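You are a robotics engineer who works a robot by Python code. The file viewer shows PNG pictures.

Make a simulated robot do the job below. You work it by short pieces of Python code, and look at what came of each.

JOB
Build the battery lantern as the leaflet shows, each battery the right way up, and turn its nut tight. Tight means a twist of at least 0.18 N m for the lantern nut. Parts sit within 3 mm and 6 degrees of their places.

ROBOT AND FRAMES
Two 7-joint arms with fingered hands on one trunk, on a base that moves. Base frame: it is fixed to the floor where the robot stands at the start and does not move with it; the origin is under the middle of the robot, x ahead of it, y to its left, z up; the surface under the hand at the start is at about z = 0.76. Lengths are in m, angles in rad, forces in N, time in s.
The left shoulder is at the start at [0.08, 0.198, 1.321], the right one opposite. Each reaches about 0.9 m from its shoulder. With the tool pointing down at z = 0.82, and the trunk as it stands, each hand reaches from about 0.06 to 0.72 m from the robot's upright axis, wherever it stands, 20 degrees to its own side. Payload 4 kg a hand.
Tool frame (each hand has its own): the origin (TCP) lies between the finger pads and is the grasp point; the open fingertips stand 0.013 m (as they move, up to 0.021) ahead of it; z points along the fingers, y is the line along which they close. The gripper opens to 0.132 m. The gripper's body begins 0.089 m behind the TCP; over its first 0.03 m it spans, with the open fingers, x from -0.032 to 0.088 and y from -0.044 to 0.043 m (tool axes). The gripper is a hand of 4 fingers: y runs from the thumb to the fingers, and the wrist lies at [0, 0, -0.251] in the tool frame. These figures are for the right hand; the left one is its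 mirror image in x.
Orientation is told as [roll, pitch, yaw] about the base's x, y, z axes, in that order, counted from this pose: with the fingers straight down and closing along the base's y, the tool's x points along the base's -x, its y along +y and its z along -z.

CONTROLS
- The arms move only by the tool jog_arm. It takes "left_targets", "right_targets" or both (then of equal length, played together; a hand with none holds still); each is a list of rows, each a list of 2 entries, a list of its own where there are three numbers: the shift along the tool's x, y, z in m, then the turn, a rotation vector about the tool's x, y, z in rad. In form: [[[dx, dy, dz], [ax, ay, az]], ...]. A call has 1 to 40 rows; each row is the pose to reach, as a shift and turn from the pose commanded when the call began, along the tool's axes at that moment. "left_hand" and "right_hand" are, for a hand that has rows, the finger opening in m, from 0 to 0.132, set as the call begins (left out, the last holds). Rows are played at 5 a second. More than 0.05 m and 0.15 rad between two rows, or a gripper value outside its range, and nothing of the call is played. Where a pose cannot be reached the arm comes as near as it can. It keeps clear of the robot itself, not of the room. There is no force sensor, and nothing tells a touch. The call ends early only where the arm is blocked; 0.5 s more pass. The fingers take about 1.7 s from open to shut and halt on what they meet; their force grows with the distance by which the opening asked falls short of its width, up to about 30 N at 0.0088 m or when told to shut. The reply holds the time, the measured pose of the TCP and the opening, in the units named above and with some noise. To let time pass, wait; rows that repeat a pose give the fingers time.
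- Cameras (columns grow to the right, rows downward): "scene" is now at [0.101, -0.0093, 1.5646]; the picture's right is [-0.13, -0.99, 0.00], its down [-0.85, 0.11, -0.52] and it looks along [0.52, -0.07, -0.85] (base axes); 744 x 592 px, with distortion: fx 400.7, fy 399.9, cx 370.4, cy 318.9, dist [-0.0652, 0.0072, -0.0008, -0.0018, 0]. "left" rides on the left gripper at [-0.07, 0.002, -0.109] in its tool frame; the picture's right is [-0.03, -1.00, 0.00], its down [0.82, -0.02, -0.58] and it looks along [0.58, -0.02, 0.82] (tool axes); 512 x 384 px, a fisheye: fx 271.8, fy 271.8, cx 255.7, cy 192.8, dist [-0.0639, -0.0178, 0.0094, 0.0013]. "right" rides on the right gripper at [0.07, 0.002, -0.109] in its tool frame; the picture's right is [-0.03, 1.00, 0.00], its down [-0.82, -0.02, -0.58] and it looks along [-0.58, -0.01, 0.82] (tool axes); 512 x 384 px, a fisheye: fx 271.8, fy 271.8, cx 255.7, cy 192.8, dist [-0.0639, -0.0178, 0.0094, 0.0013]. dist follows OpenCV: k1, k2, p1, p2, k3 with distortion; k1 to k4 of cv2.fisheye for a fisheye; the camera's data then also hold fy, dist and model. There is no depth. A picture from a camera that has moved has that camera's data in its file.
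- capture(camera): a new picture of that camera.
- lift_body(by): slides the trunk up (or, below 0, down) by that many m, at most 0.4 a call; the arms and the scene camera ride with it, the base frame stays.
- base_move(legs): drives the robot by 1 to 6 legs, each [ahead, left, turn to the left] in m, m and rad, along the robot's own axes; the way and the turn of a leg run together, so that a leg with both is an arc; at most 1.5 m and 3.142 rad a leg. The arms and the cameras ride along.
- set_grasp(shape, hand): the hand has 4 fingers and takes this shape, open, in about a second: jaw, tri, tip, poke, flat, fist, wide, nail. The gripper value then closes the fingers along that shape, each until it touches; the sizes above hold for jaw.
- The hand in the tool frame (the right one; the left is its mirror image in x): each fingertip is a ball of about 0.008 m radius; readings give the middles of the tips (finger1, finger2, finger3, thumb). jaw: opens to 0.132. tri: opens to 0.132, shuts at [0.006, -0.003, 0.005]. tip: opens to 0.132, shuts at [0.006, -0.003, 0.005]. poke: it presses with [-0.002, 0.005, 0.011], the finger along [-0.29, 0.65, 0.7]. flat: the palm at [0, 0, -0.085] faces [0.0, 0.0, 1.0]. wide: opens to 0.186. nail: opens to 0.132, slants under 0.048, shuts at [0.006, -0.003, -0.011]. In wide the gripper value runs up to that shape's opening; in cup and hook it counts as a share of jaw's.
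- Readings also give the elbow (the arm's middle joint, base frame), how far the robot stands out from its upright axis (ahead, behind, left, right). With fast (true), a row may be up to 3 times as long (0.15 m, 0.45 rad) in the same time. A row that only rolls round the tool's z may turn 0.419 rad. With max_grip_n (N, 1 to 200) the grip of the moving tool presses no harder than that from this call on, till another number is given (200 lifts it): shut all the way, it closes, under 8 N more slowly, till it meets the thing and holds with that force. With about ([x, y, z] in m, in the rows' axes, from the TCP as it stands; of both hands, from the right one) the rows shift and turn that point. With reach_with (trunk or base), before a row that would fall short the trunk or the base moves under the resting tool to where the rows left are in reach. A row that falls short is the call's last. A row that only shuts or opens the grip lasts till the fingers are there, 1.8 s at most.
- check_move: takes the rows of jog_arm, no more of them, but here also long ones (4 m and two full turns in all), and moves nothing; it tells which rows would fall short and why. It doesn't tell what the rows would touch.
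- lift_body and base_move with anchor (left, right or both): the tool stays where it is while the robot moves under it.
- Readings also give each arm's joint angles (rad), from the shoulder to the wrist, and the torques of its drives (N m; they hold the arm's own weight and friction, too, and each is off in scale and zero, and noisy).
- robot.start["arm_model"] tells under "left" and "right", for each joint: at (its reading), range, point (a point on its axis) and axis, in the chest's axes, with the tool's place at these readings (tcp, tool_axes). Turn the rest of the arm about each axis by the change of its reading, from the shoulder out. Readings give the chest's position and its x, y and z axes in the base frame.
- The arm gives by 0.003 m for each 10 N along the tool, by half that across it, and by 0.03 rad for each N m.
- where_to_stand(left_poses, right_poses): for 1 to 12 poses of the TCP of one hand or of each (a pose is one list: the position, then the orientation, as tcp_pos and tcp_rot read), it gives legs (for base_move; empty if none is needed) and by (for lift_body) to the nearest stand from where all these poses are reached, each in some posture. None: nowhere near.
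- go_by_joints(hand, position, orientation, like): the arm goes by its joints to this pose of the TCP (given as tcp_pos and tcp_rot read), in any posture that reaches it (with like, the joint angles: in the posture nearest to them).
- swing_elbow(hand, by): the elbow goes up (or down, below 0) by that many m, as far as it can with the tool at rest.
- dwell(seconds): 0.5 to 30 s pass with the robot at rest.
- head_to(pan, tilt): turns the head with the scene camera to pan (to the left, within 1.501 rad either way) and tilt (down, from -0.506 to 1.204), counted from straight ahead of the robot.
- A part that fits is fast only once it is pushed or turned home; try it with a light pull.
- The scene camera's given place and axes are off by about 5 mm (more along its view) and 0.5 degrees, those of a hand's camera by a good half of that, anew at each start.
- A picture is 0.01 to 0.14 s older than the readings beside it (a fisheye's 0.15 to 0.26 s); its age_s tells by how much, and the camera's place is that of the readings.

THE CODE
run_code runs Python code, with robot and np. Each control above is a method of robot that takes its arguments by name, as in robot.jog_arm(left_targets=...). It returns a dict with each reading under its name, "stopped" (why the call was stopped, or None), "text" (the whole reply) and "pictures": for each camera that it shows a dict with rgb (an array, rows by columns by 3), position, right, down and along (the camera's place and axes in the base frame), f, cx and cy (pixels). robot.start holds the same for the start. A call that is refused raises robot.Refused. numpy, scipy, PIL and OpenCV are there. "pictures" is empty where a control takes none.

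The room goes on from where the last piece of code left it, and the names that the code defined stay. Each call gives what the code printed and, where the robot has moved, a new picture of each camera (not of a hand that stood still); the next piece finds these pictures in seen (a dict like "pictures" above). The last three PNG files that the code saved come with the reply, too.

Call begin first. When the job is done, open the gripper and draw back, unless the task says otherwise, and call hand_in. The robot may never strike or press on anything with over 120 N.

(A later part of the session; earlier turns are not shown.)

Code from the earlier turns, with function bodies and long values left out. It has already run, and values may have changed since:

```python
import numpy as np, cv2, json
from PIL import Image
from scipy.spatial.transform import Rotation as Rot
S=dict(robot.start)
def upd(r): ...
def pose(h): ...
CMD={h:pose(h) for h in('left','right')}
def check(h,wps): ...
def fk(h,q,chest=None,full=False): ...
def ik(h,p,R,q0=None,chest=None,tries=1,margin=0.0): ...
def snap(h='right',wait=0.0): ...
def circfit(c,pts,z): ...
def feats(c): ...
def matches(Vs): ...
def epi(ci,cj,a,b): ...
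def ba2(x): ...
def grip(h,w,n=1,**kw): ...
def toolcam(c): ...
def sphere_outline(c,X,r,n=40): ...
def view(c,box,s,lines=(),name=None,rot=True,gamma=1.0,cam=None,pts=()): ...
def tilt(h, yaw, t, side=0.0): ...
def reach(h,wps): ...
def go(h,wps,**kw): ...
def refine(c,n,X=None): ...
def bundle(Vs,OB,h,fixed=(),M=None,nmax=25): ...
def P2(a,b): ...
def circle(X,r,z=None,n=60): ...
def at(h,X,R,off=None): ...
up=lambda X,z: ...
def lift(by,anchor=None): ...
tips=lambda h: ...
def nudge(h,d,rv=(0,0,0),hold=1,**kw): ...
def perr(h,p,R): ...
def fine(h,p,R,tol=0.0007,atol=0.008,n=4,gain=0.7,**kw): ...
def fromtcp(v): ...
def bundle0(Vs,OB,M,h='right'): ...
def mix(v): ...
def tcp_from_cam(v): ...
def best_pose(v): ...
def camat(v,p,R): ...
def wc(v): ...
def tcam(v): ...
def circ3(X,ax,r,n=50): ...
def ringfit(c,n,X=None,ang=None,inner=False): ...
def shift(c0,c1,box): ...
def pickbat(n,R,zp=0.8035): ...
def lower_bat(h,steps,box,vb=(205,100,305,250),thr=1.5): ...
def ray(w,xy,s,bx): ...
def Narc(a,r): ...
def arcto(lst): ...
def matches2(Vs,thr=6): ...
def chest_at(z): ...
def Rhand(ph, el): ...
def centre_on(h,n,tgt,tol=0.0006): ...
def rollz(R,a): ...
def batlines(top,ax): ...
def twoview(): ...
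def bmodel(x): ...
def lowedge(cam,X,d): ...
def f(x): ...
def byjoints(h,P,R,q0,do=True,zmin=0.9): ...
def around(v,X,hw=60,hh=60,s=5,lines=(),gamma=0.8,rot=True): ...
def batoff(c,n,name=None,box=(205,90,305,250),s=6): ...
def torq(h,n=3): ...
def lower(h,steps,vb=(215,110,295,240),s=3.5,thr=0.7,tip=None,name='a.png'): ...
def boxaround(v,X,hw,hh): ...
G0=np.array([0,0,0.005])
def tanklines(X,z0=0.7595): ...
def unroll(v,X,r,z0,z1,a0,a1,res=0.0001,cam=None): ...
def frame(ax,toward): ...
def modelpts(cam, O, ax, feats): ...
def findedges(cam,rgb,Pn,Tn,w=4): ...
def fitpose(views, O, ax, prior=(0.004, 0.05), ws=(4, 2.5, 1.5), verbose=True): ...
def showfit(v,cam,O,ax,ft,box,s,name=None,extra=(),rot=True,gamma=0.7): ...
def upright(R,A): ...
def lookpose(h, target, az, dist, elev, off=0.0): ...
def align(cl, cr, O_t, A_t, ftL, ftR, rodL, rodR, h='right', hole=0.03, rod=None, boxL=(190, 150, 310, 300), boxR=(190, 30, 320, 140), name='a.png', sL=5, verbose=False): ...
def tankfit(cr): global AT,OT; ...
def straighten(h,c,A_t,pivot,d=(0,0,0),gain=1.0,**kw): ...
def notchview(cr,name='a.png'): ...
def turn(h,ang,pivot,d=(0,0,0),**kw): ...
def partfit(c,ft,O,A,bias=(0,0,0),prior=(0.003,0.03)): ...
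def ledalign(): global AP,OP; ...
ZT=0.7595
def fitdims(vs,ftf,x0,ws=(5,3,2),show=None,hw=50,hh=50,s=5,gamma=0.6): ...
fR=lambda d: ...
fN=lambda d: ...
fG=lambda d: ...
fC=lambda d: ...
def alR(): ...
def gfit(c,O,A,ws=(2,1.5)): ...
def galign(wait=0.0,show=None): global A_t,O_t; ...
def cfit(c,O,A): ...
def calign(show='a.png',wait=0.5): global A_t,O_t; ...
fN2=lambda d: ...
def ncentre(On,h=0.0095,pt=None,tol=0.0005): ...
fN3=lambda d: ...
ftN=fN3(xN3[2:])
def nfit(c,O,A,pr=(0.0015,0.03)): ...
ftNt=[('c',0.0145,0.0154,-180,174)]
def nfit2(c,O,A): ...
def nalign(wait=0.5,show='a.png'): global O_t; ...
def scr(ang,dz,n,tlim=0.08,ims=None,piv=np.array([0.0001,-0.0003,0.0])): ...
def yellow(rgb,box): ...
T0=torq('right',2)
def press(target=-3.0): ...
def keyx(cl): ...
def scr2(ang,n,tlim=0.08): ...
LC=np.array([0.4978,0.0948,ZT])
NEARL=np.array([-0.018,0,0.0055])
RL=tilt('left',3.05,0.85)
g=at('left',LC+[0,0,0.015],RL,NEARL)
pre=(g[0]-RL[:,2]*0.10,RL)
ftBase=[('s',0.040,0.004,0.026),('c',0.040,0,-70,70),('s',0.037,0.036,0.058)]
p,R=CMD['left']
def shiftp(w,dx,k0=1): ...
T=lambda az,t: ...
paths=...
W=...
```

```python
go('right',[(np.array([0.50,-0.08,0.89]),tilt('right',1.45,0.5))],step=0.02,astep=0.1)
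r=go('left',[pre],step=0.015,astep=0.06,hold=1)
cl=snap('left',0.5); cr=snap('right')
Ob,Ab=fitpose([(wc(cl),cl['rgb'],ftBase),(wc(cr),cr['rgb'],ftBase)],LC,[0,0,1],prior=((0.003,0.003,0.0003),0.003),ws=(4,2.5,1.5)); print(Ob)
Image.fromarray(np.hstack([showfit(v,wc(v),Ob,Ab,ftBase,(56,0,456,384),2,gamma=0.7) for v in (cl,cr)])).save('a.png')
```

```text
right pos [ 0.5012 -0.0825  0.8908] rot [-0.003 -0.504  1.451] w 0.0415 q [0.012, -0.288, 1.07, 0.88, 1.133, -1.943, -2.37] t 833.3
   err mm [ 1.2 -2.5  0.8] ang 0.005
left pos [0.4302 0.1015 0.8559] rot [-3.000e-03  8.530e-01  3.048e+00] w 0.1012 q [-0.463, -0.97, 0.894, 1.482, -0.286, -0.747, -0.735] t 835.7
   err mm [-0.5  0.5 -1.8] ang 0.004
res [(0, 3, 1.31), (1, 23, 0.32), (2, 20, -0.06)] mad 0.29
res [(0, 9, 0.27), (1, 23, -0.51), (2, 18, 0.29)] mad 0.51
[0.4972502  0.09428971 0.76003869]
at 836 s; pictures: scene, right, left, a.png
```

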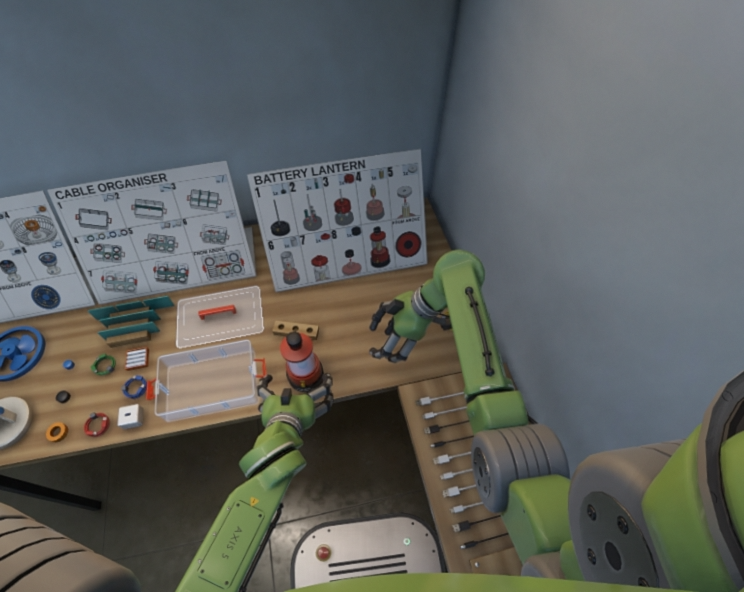

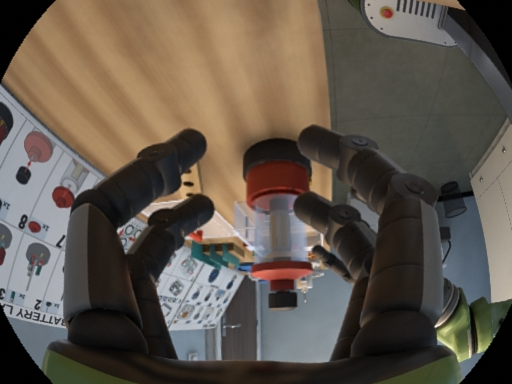

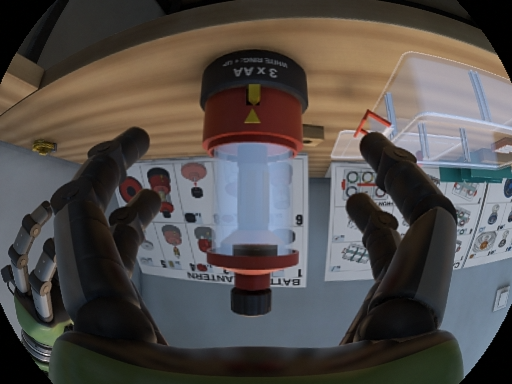

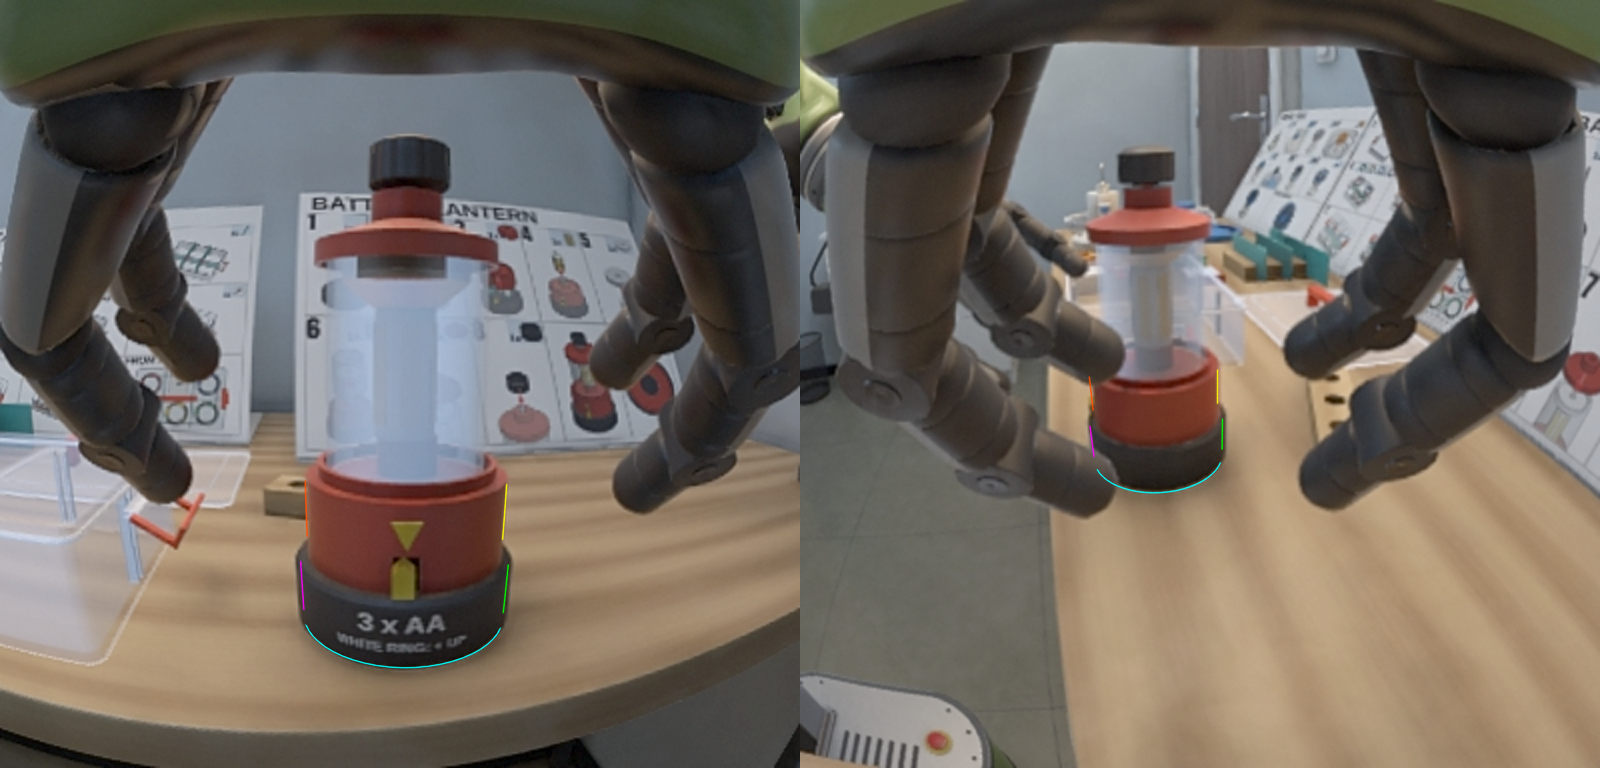

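```python
LC=np.r_[0.4975,0.0946,ZT]
go('right',[(np.array([0.47,-0.085,0.88]),tilt('right',1.45,0.5))],hand=0.125,quiet=True)
g=at('left',LC+[0,0,0.0155],RL,NEARL)
r=go('left',[(g[0]-RL[:,2]*0.035,RL)],step=0.012,hold=1)
cl=snap('left',0.5); cr=snap('right'); c=snap('scene')
Image.fromarray(np.hstack([view(cl,(0,0,512,384),1.6,gamma=0.7),view(cr,(156,100,412,292),3.2,gamma=0.7)])).save('a.png')
print(np.round(tips('left'),3))
```

```text
left pos [0.4798 0.0965 0.8135] rot [-0.004  0.852  3.049] w 0.1012 q [-0.382, -0.737, 0.824, 1.255, -0.269, -0.639, -0.84] t 838.9
   err mm [ 0.8  0.2 -1.8] ang 0.004
[[0.467 0.038 0.797]
 [0.49  0.036 0.823]
 [0.501 0.154 0.824]
 [0.478 0.156 0.797]]
at 839 s; pictures: scene, right, left, a.png
```

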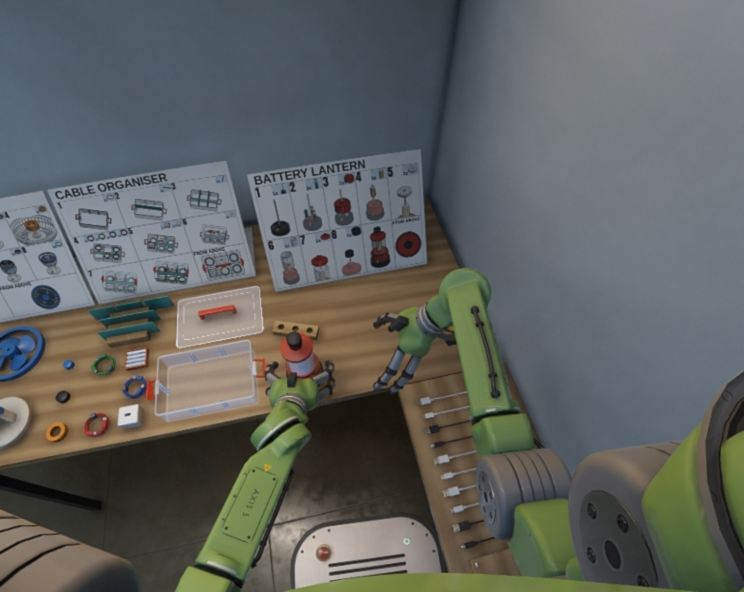

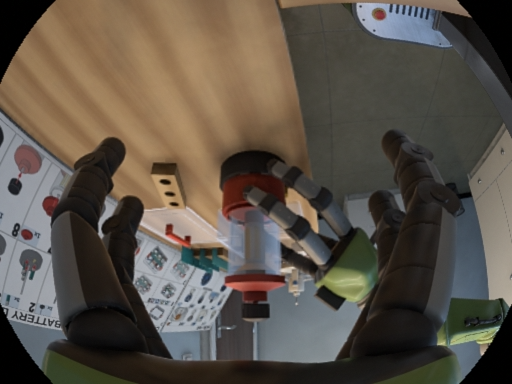

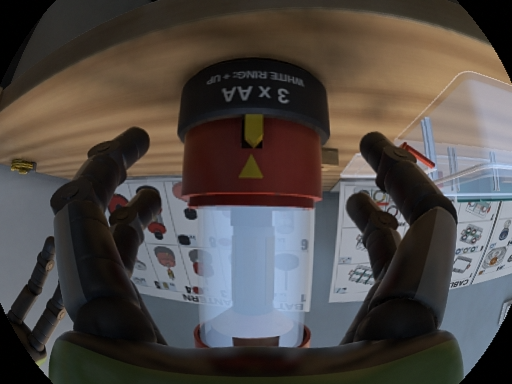

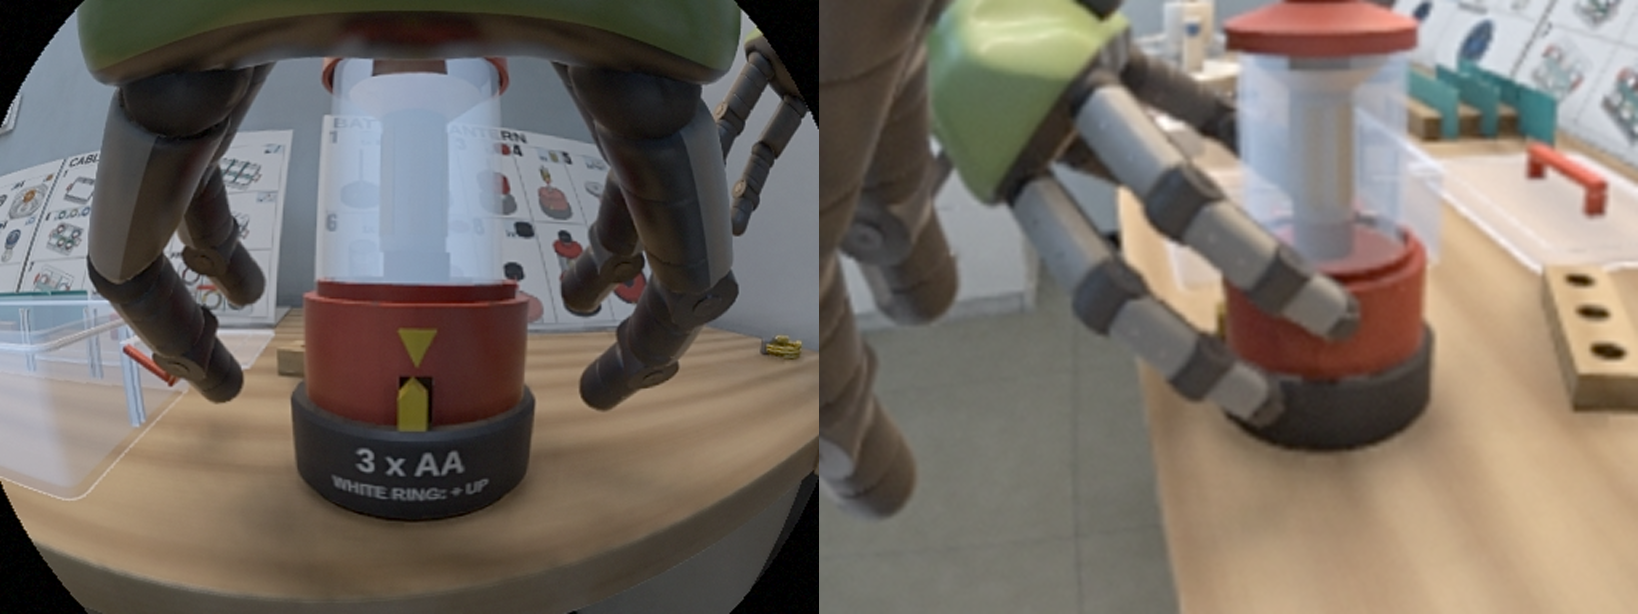

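```python
g=at('left',LC+[0,0,0.0150],RL,NEARL)
fine('left',*g,step=0.008,n=2,hand=0.096)
cl=snap('left',0.5); cr=snap('right'); pb,Rb=best_pose(cl)
ftBase2=[('c',0.0405,0.0,-55,55),('s',0.037,0.036,0.058)]
Ob,Ab=fitpose([(wc(cl),cl['rgb'],ftBase2)],LC,[0,0,1],prior=((0.003,0.003,0.0005),0.003),ws=(4,2.5,1.5)); print(Ob,pb+Rb@NEARL,Rb.T@(Ob+[0,0,0.015]-pb))
Image.fromarray(np.hstack([showfit(cl,wc(cl),Ob,Ab,ftBase2,(0,0,512,384),1.6,gamma=0.7),view(cr,(156,100,412,292),3.2,gamma=0.7)])).save('a.png')
print(np.round(tips('left'),3))
```

```text
left fine err [-0.3 -0.5  0.7] [ 3. -2.  3.] q [-0.36, -0.602, 0.764, 1.134, -0.288, -0.581, -0.857] n 1
res [(0, 18, -0.05), (1, 18, 0.15)] mad 0.26
[0.49765832 0.09455299 0.76104585] [0.49740519 0.09345605 0.77451021] [-0.01674484 -0.00112041  0.00460849]
[[0.492 0.039 0.776]
 [0.516 0.036 0.803]
 [0.526 0.147 0.803]
 [0.502 0.15  0.776]]
at 842 s; pictures: scene, left, a.png
```

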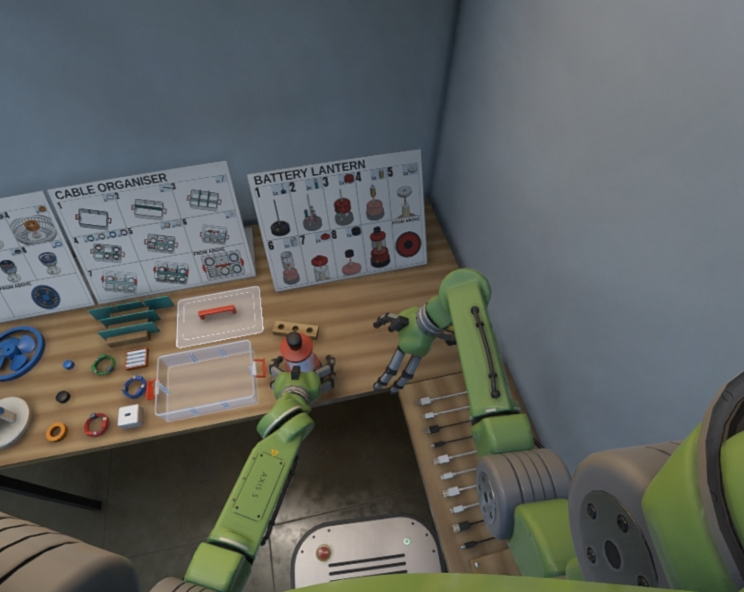

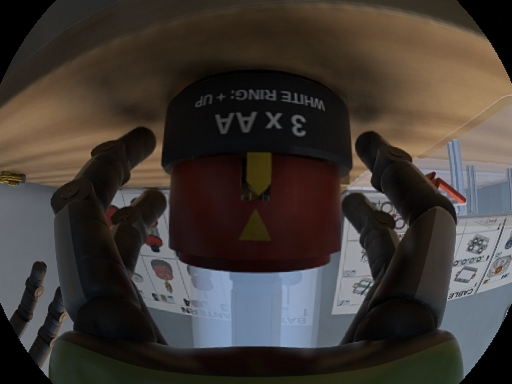

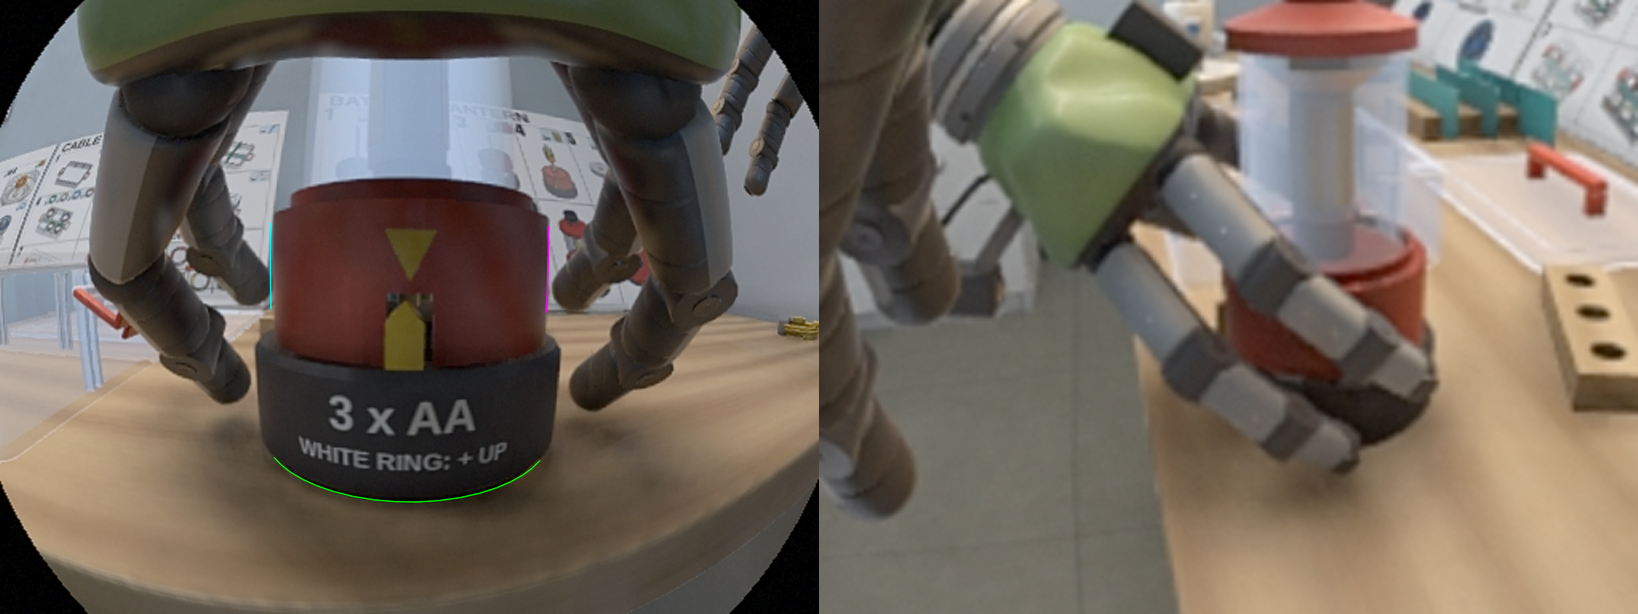

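```python
nudge('left',[0.0002,0.001,0],step=0.003)
TL0=torq('left',2)
grip('left',0.084,3); grip('left',0.072,5)
TL1=torq('left',2); print((TL1-TL0).round(2),S['left_width'],S['left_fingertips'])
cl=snap('left'); cr=snap('right')
Ob2,_=fitpose([(wc(cl),cl['rgb'],ftBase2)],Ob,[0,0,1],prior=((0.003,0.003,0.002),0.003),ws=(4,2.5,1.5)); print(Ob2)
Image.fromarray(np.hstack([showfit(cl,wc(cl),Ob2,Ab,ftBase2,(0,0,512,384),1.6,gamma=0.7),view(cr,(156,140,412,332),3.2,gamma=0.7)])).save('a.png')
```

```text
grip left 0.084 -> 0.0837 [[-0.0179, 0.0501, 0.0041], [0.0182, 0.05, 0.0061], [0.0189, -0.0485, 0.0059], [-0.0175, -0.0501, 0.0047]] None
grip left 0.072 -> 0.0746 [[-0.0181, 0.0469, 0.0052], [0.0184, 0.0423, 0.0052], [0.0186, -0.0441, 0.0064], [-0.0181, -0.0474, 0.005]] None
[ 0.01 -0.11 -0.05  0.01 -0.01 -0.11 -0.06] 0.0693 [[-0.0181, 0.0456, 0.0055], [0.0183, 0.0379, 0.0046], [0.0182, -0.039, 0.0051], [-0.0191, -0.0443, 0.0054]]
res [(0, 10, -0.03), (1, 13, 0.03)] mad 0.22
[0.49400298 0.09559255 0.76243827]
at 848 s; pictures: scene, left, a.png
```

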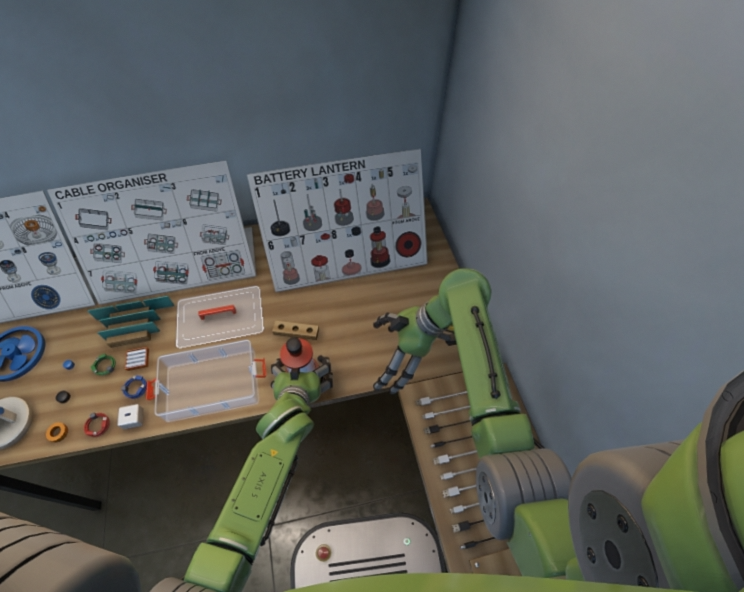

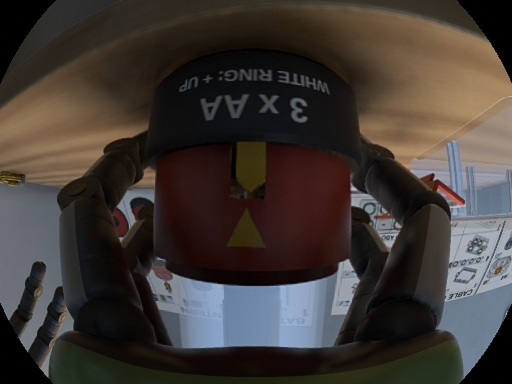

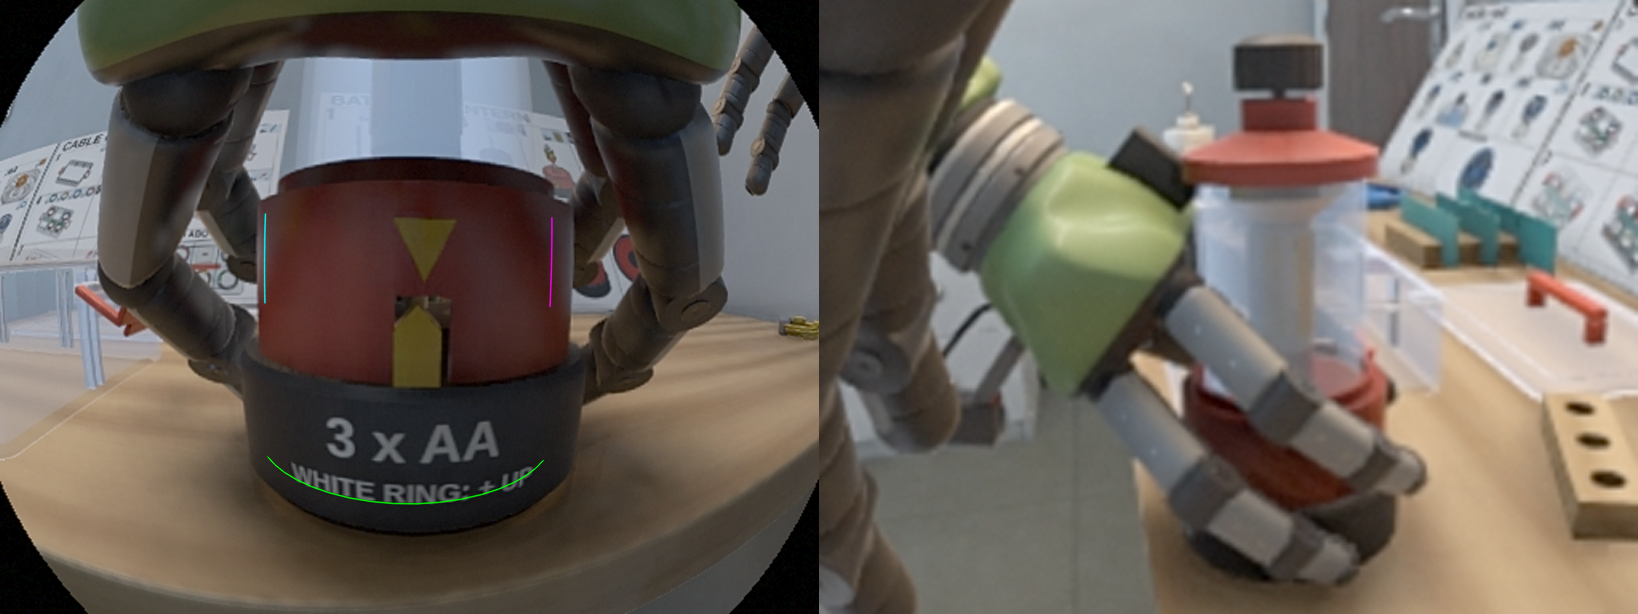

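```python
grip('left',0.096,4)
cl=snap('left',0.5); cr=snap('right')
ftTop=[('s',0.0327,0.1375,0.143),('c',0.0327,0.1365,-70,70),('s',0.0129,0.154,0.160),('s',0.0146,0.168,0.178)]
best=None
for x0 in (0.480,0.484,0.488):
    O1,A1=fitpose([(wc(cr),cr['rgb'],ftTop)],[x0,0.0946,ZT],[0,0,1],prior=((0.004,0.001,0.001),0.002),ws=(4,2.5,1.5)); print(O1)
Ob2,A2=fitpose([(wc(cr),cr['rgb'],ftTop),(wc(cl),cl['rgb'],ftBase2)],np.r_[O1[0],0.0935,ZT],[0,0,1],prior=((0.003,0.003,0.001),0.004),ws=(5,3,1.5)); print(Ob2,A2)
Image.fromarray(np.hstack([showfit(cl,wc(cl),Ob2,A2,ftBase2,(0,0,512,384),1.6,gamma=0.7),showfit(cr,wc(cr),Ob2,A2,ftTop,(156,140,412,332),3.2,gamma=0.7)])).save('a.png')
```

```text
grip left 0.096 -> 0.0944 [[-0.0175, 0.0558, 0.0052], [0.0193, 0.056, 0.0055], [0.0177, -0.0545, 0.0055], [-0.0189, -0.0561, 0.0044]] None
res [(0, 19, 0.11), (1, 23, -0.01), (2, 20, -0.49), (3, 20, 0.06)] mad 0.12
[0.48382004 0.09400658 0.75879282]
res [(0, 20, 0.14), (1, 23, 0.03), (2, 20, -0.48), (3, 20, 0.01)] mad 0.16
[0.48389907 0.09387158 0.75882593]
res [(0, 20, 0.17), (1, 23, 0.0), (2, 20, -0.47), (3, 20, 0.04)] mad 0.18
[0.48393428 0.09379023 0.75882833]
res [(0, 20, 0.3), (1, 23, 0.27), (2, 20, -0.56), (3, 20, -0.19)] mad 0.3
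res [(0, 16, -0.11), (1, 14, 0.66)] mad 0.4
[0.48498396 0.09640973 0.76073418] [-0.00909266 -0.03880598  0.99920539]
at 851 s; pictures: scene, left, a.png
```

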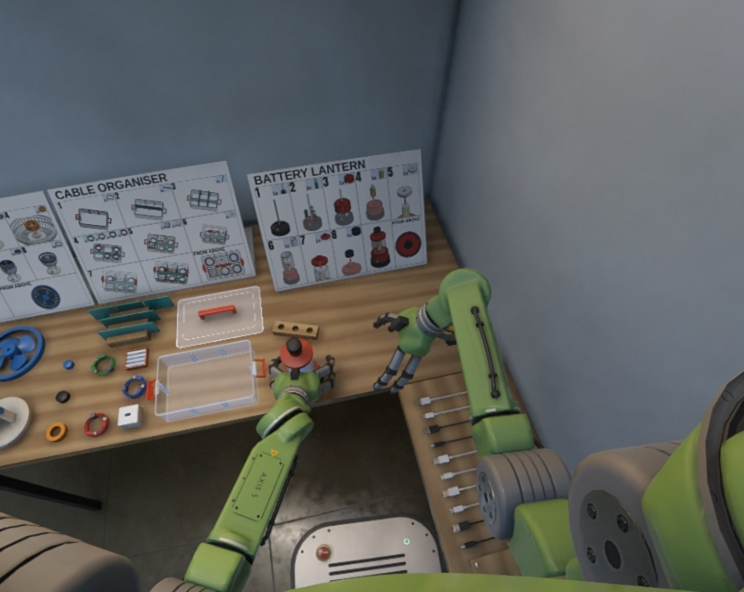

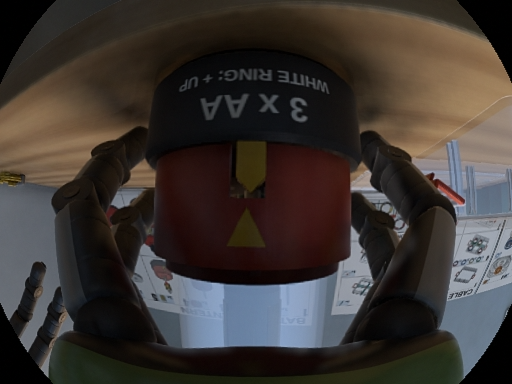

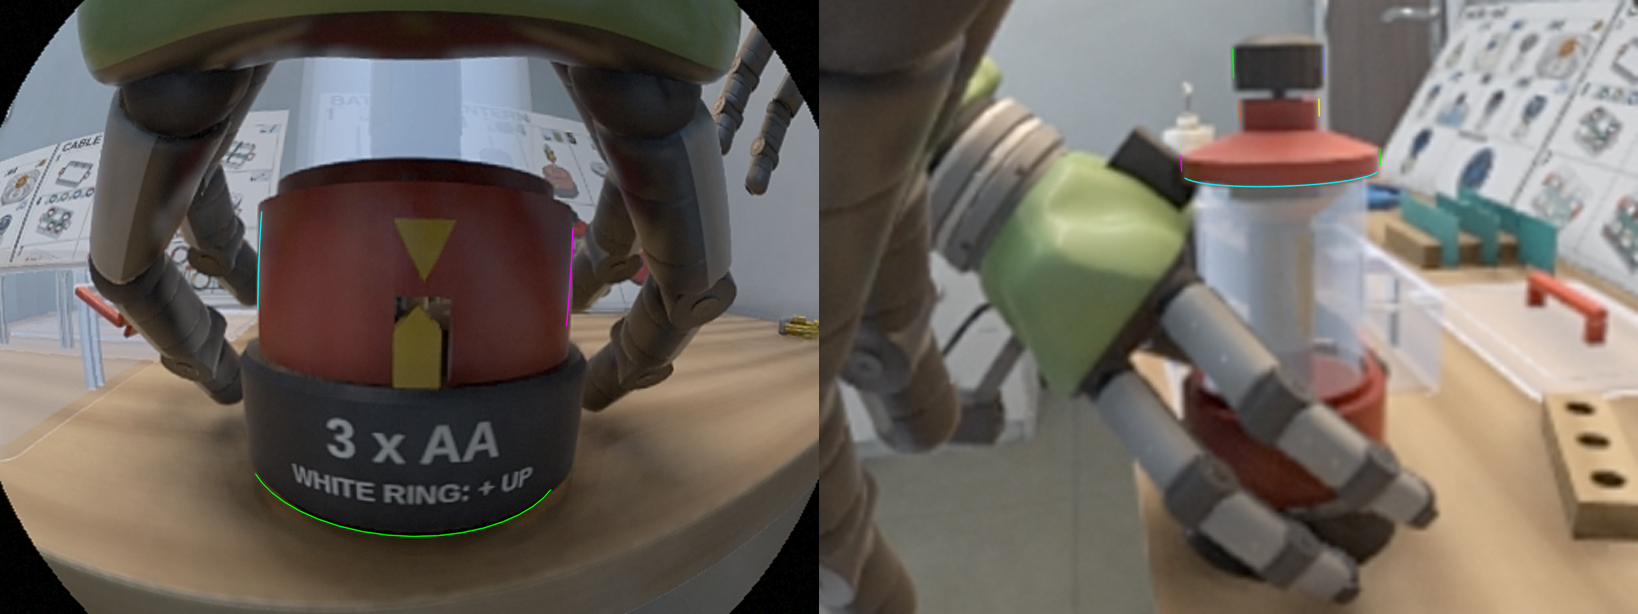

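```python
LC=np.array([0.4842,0.0938,ZT])
pb,Rb=best_pose(cl); e=LC+[0,0,0.0295]-(pb+Rb@G0); print(e)
nudge('left',e,step=0.008)
cl0=snap('left',0.5); cr0=snap('right'); TL0=torq('left',2)
grip('left',0.0,3,max_grip_n=12)
upd(robot.dwell(seconds=2.0)); TL1=torq('left',2); print((TL1-TL0).round(2),S['left_width'],S['left_fingertips'])
cl=snap('left'); cr=snap('right')
for v in (cr0,cr): print(fitpose([(wc(v),v['rgb'],ftTop)],LC,[0,0,1],prior=((0.004,0.001,0.001),0.002),ws=(4,2.5,1.5),verbose=False)[0])
Image.fromarray(np.vstack([np.hstack([view(a,(56,20,456,320),1.6,gamma=0.7),view(b,(186,140,426,332),2.5,gamma=0.7)]) for a,b in((cl0,cr0),(cl,cr))])).save('a.png')
```

```text
[-0.02466182  0.00098441  0.00097663]
grip left 0.0 -> 0.0692 [[-0.0178, 0.0445, 0.0047], [0.0183, 0.0389, 0.0046], [0.0185, -0.0385, 0.0051], [-0.0194, -0.0449, 0.0043]] None
[-0.34 -0.41 -0.32 -0.04  0.04 -0.03  0.03] 0.0693 [[-0.0178, 0.0445, 0.0047], [0.0183, 0.0389, 0.0046], [0.0185, -0.0385, 0.0051], [-0.0194, -0.0449, 0.0043]]
[0.48414495 0.09526824 0.75859904]
[0.48424686 0.09492098 0.75863457]
at 858 s; pictures: scene, left, a.png
```

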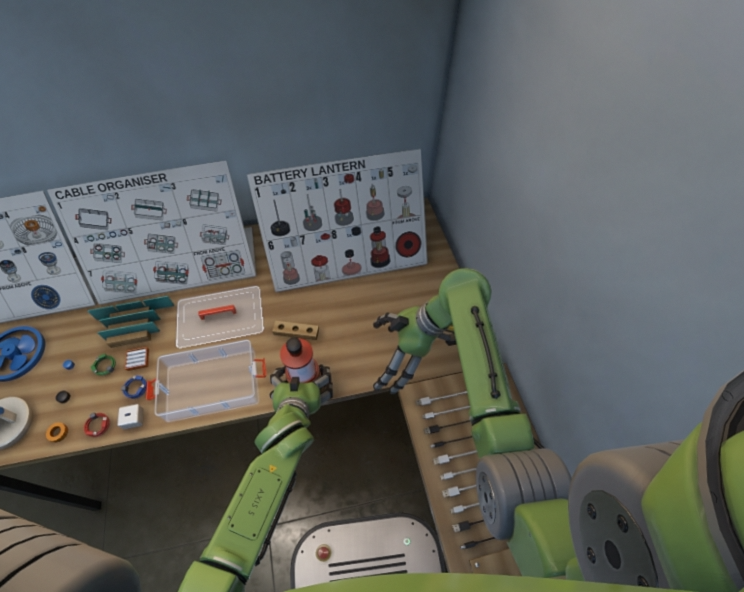

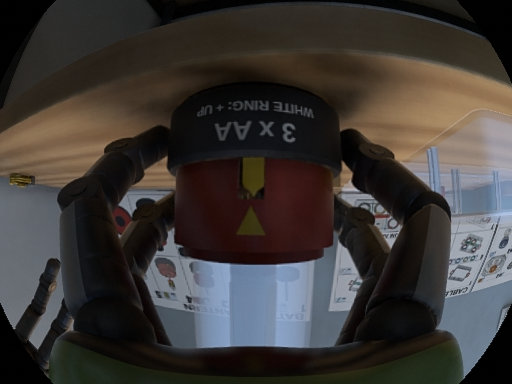

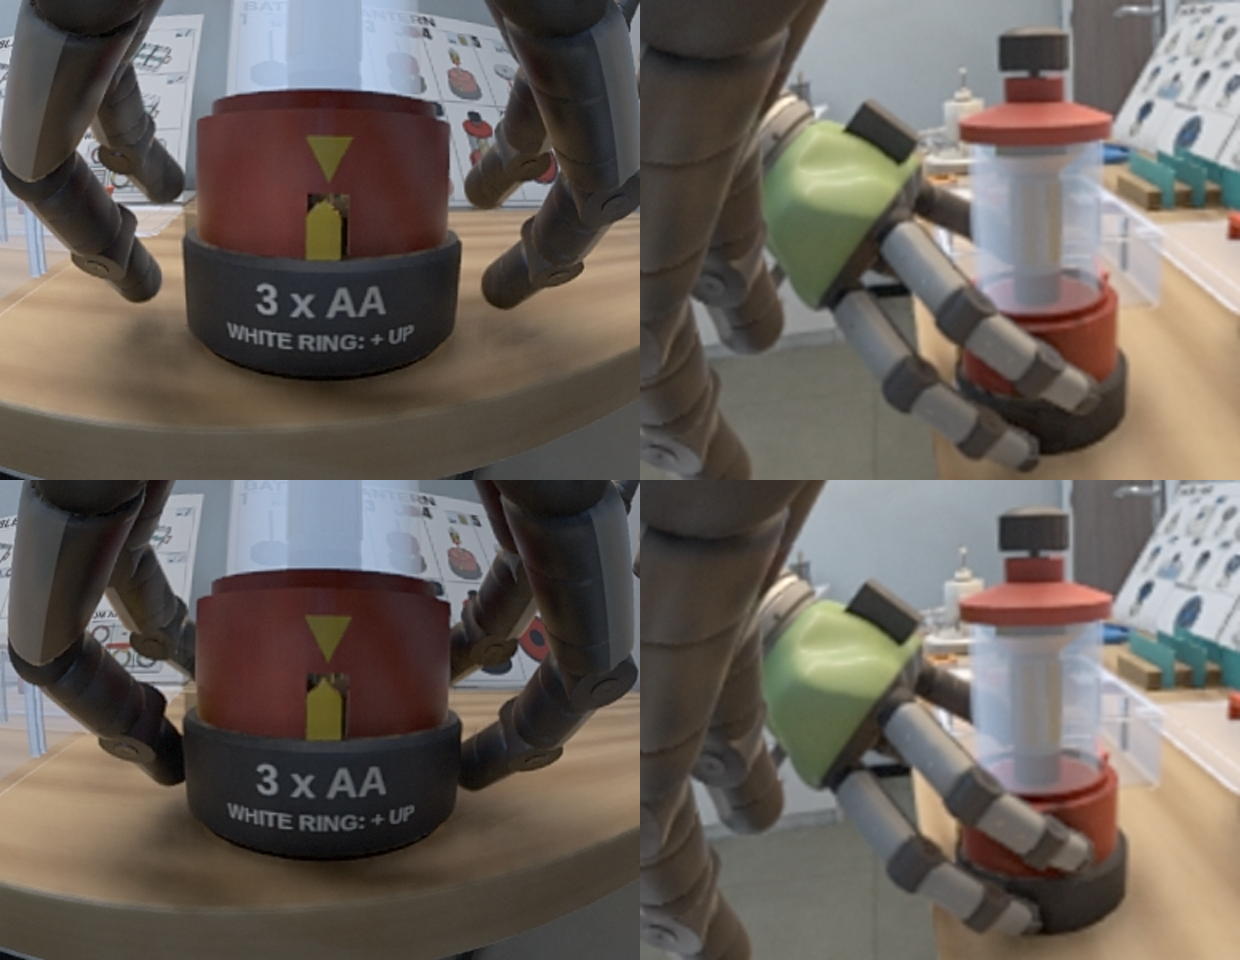

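```python
nudge('left',[0.015,0.007,0.0],step=0.003)
cr=snap('right',0.5); cl=snap('left')
O1,A1=fitpose([(wc(cr),cr['rgb'],ftTop)],[0.499,0.101,ZT],[0,0,1],prior=((0.004,0.001,0.001),0.002),ws=(4,2.5,1.5)); print(O1, (torq('left',1)-TL0).round(2))
im=showfit(cr,wc(cr),O1,A1,ftTop,(186,140,426,332),3.2,gamma=0.7)
NC=np.r_[O1[:2],0.925]
go('right',[(np.array([0.49,-0.06,0.98]),tilt('right',1.45,0.2)),(np.array([0.50,0.02,0.99]),tilt('right',1.6,0.0)),at('right',NC+[0,0,0.045],tilt('right',2.3,0),G0)],step=0.02,astep=0.1,hand=0.04,hold=1)
cr=snap('right',0.5); pb,Rb=best_pose(cr)
On,An=fitpose([(wc(cr),cr['rgb'],ftN)],NC,[0,0,1],prior=((0.003,0.003,0.0005),0.003),ws=(5,3,1.5)); print(On)
Image.fromarray(np.hstack([im,showfit(cr,wc(cr),On,An,ftN,(156,30,356,222),3.2,gamma=0.6)])).save('a.png')
```

```text
res [(0, 20, -0.01), (1, 23, -0.0), (2, 20, -0.4), (3, 20, -0.22)] mad 0.26
[0.49758484 0.10500083 0.75902581] [ 1.08  2.11  1.39  0.46 -0.31  0.04 -0.01]
right pos [0.498  0.1035 0.9744] rot [-1.000e-03  1.000e-03  2.298e+00] w 0.0402 q [-0.627, 0.236, 0.977, 0.618, 0.841, -2.306, -2.4] t 864.9
   err mm [ 0.4 -1.5 -0.6] ang 0.002
res [(0, 20, 0.43), (1, 21, -0.09), (2, 25, -0.16), (3, 17, -0.14)] mad 0.28
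[0.4967764  0.10111303 0.92460015]
at 865 s; pictures: scene, right, left, a.png
```

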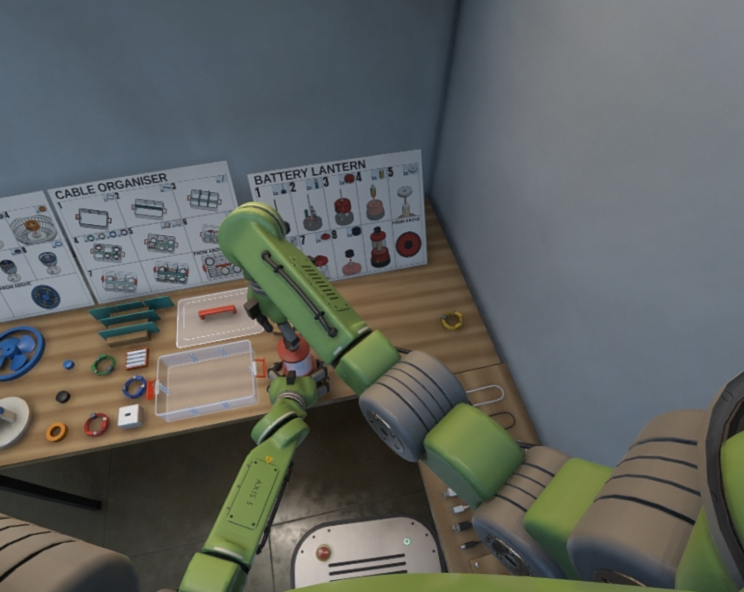

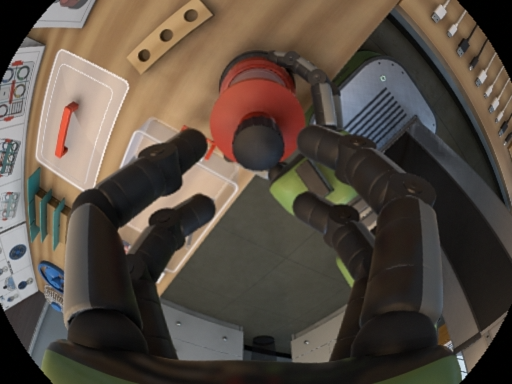

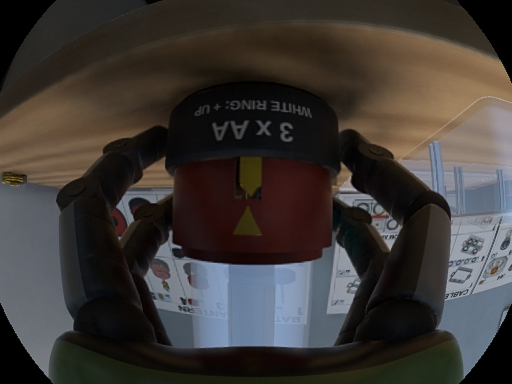

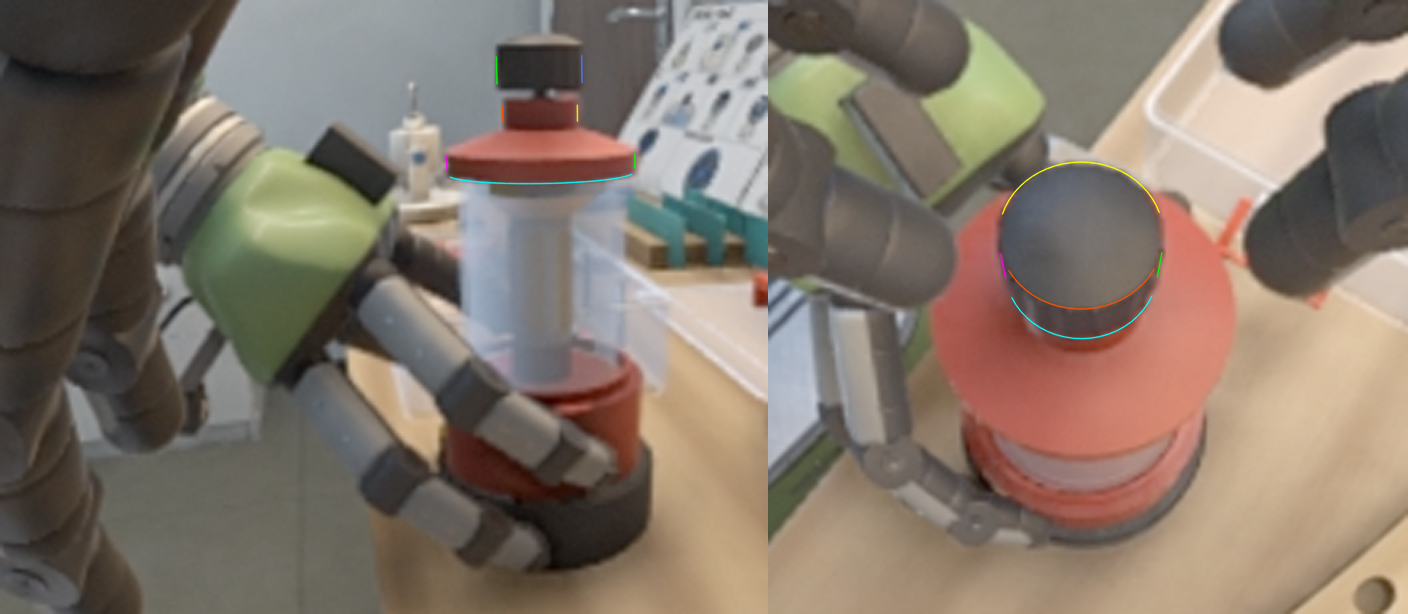

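```python
nudge('left',[-0.0007,-0.0004,-0.0006],step=0.003)
print('left',(torq('left',1)-TL0).round(2))
def keyL(cl):
    im=cl['rgb'][160:185,225:280].astype(float); w=np.clip(im[...,1]-1.3*im[...,2]-6,0,None)*(im[...,1]>0.6*im[...,0])
    return 225+(w.sum(0)*np.arange(55)).sum()/max(w.sum(),1e-6)
def centre_nut(On,zt=0.0137,xy=(0,-0.0002)):
    for it in range(4):
        c=snap('right',0.5); pb,Rb=best_pose(c)
        O,A=fitpose([(wc(c),c['rgb'],ftN)],On,[0,0,1.],prior=((0.002,0.002,0.0005),0.003),ws=(4,2,1.5),verbose=False)
        e=O-(pb+Rb@np.array([xy[0],xy[1],zt])); print('  nut',O.round(4),'e',(e*1e3).round(1))
        if np.linalg.norm(e[:2])<0.0005 and abs(e[2])<0.0008: break
        if it<3: nudge('right',e*(0.8 if np.linalg.norm(e)<0.004 else 1),step=0.008)
    return O
def nut_in_hand():
    c=snap('right'); O,_=fitpose([(tcam(c),c['rgb'],ftNt)],[0,0,0.0128],[0,0,-1.],prior=((0.003,0.003,0.0005),0.002),ws=(6,3,1.5),verbose=False)
    return c,O
def stroke(piv,ang,n,tlim=0.09,target=-1.5,pitch=0.00018):
    ims=[]; k0=keyL(snap('left')); dz=pitch*ang
    for i in range(n):
        if S['right_joint angles'][6]-ang>2.9: print('end of wrist travel'); return False
        r=turn('right',ang,piv,d=(0,0,dz)); t7=S['right_joint torques'][6]-T0[6]
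        T_=torq('right',1)-T0; TLd=np.array(S['left_joint torques'])-TL1; cl=snap('left'); k=keyL(cl); p,R=pose('right')
        print('q7',S['right_joint angles'][6],'z',p[2].round(4),'t7',round(t7,2),'dT',T_.round(2),'L',TLd[[0,4,5,6]].round(2),'key',round(k-k0,1))
        dz=pitch*ang+np.clip((target-T_[1:4].sum())/3.5*0.0006,-0.0006,0.0004)
        if r['stopped'] or max(abs(T_[6]),abs(t7)-0.03)>tlim or abs(k-k0)>6: print('STOP'); return True
    return False
On=centre_nut(On)
T0=torq('right',3); TL1=torq('left',2); print(T0.round(2))
grip('right',0.0,3,max_grip_n=8); upd(robot.dwell(seconds=1.0))
c,Ot=nut_in_hand(); print(Ot,S['right_fingertips'],S['left_fingertips'])
showfit(c,tcam(c),Ot,[0,0,-1.],ftNt,(196,120,316,240),5,'a.png',gamma=0.5)
press(-1.5)
hit=stroke(np.r_[Ot[:2],0],-0.5,11)
```

```text
left [-0.08 -0.22 -0.81 -0.32  0.01 -0.18  0.02]
  nut [0.4966 0.101  0.9246] e [ -1.9  -2.6 -36.4]
  nut [0.4968 0.1013 0.9262] e [-0.6 -0.2  0.5]
  nut [0.4967 0.1014 0.9261] e [-0.5  0.2  0.1]
  nut [0.4975 0.1006 0.925 ] e [ 0.7  0.3 -0.4]
[ 2.600e-01  1.585e+01  1.064e+01  4.570e+00 -1.000e-02 -1.500e-01
  4.000e-02]
grip right 0.0 -> 0.0045 [[0.018, 0.0071, 0.003], [-0.0185, 0.0011, 0.0034], [-0.0181, -0.0061, 0.0042], [0.0188, -0.0079, 0.0028]] None
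[-4.83447347e-05 -6.91063678e-04  1.42370146e-02] [[0.0179, 0.0072, 0.0036], [-0.0185, 0.0011, 0.0034], [-0.0181, -0.0061, 0.0042], [0.0188, -0.0079, 0.0028]] [[-0.0186, 0.0456, 0.0047], [0.0183, 0.0356, 0.0049], [0.0176, -0.0361, 0.0052], [-0.0186, -0.0448, 0.0043]]
  force sum -1.04
q7 -1.99 z 0.9408 t7 0.05 dT [ 0.83 -0.87 -0.39 -0.26 -0.7  -0.03  0.  ] L [ 0.09  0.06 -0.1   0.14] key 0.1
q7 -1.515 z 0.9413 t7 0.03 dT [ 1.04 -1.76 -1.45 -0.65 -0.76 -0.11  0.02] L [ 0.48  0.07 -0.14  0.14] key 0.2
right pos [0.498  0.1014 0.9458] rot [-0.005 -0.001  0.795] w 0.0001 q [-0.623, 0.206, 1.084, 0.403, 0.705, -2.087, -1.033] t 882.8
   err mm [ 3.2 -2.   6.6] ang 0.007
q7 -1.035 z 0.945 t7 0.01 dT [-1.73 -4.68 -3.52 -1.49  0.78  0.65 -0.07] L [-1.31  0.24  0.64  0.05] key 5.2
right pos [0.4956 0.1003 0.9434] rot [0.001 0.    0.292] w 0.0001 q [-0.621, 0.195, 1.14, 0.325, 0.684, -2.037, -0.56] t 884.8
   err mm [ 0.5 -3.3  3.9] ang 0.008
q7 -0.559 z 0.9434 t7 0.03 dT [-1.64 -3.29 -2.75 -1.17  1.13  1.23  0.03] L [-1.88  0.45  0.8   0.  ] key 5.5
right pos [0.4968 0.1008 0.9428] rot [-0.003 -0.002 -0.208] w 0.0001 q [-0.625, 0.199, 1.19, 0.239, 0.654, -1.993, -0.08] t 887.1
   err mm [ 1.4 -2.8  3. ] ang 0.009
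q7 -0.08 z 0.9428 t7 0.03 dT [-0.64 -2.19 -2.38 -0.82  0.39  1.45  0.01] L [-1.94  0.5   0.64  0.01] key 5.8
right pos [0.4941 0.101  0.9437] rot [ 0.006 -0.002 -0.706] w 0.0001 q [-0.623, 0.197, 1.244, 0.159, 0.635, -1.944, 0.391] t 889.1
   err mm [-1.7 -2.5  3.5] ang 0.009
q7 0.391 z 0.9437 t7 0.07 dT [ 0.21 -2.36 -2.21 -0.91 -0.27  1.18  0.02] L [-1.74  0.52  0.57  0.03] key 5.2
right pos [0.495  0.1026 0.9444] rot [ 0.002  0.006 -1.202] w 0.0001 q [-0.621, 0.215, 1.281, 0.072, 0.618, -1.899, 0.864] t 890.9
   err mm [-1.  -0.6  3.9] ang 0.007
q7 0.864 z 0.9444 t7 0.02 dT [ 1.34 -2.19 -2.26 -0.78 -0.94  0.84  0.  ] L [-1.85  0.34  0.4   0.03] key 4.6
q7 1.356 z 0.9439 t7 0.02 dT [ 2.04 -1.73 -1.86 -0.56 -1.27  0.53  0.02] L [-1.1   0.42  0.28  0.08] key 3.0
q7 1.847 z 0.9439 t7 0.02 dT [ 2.76 -2.   -1.76 -0.64 -1.81 -0.    0.04] L [-0.26  0.38  0.15  0.24] key 1.8
q7 2.351 z 0.9432 t7 0.02 dT [ 2.68 -1.6  -1.45 -0.73 -1.72 -0.33  0.  ] L [0.48 0.19 0.08 0.24] key 0.7
q7 2.857 z 0.9432 t7 -0.01 dT [ 2.21 -1.05 -0.87 -0.55 -1.49 -0.64  0.  ] L [0.82 0.09 0.   0.26] key -0.3
at 899 s; pictures: scene, right, a.png
```

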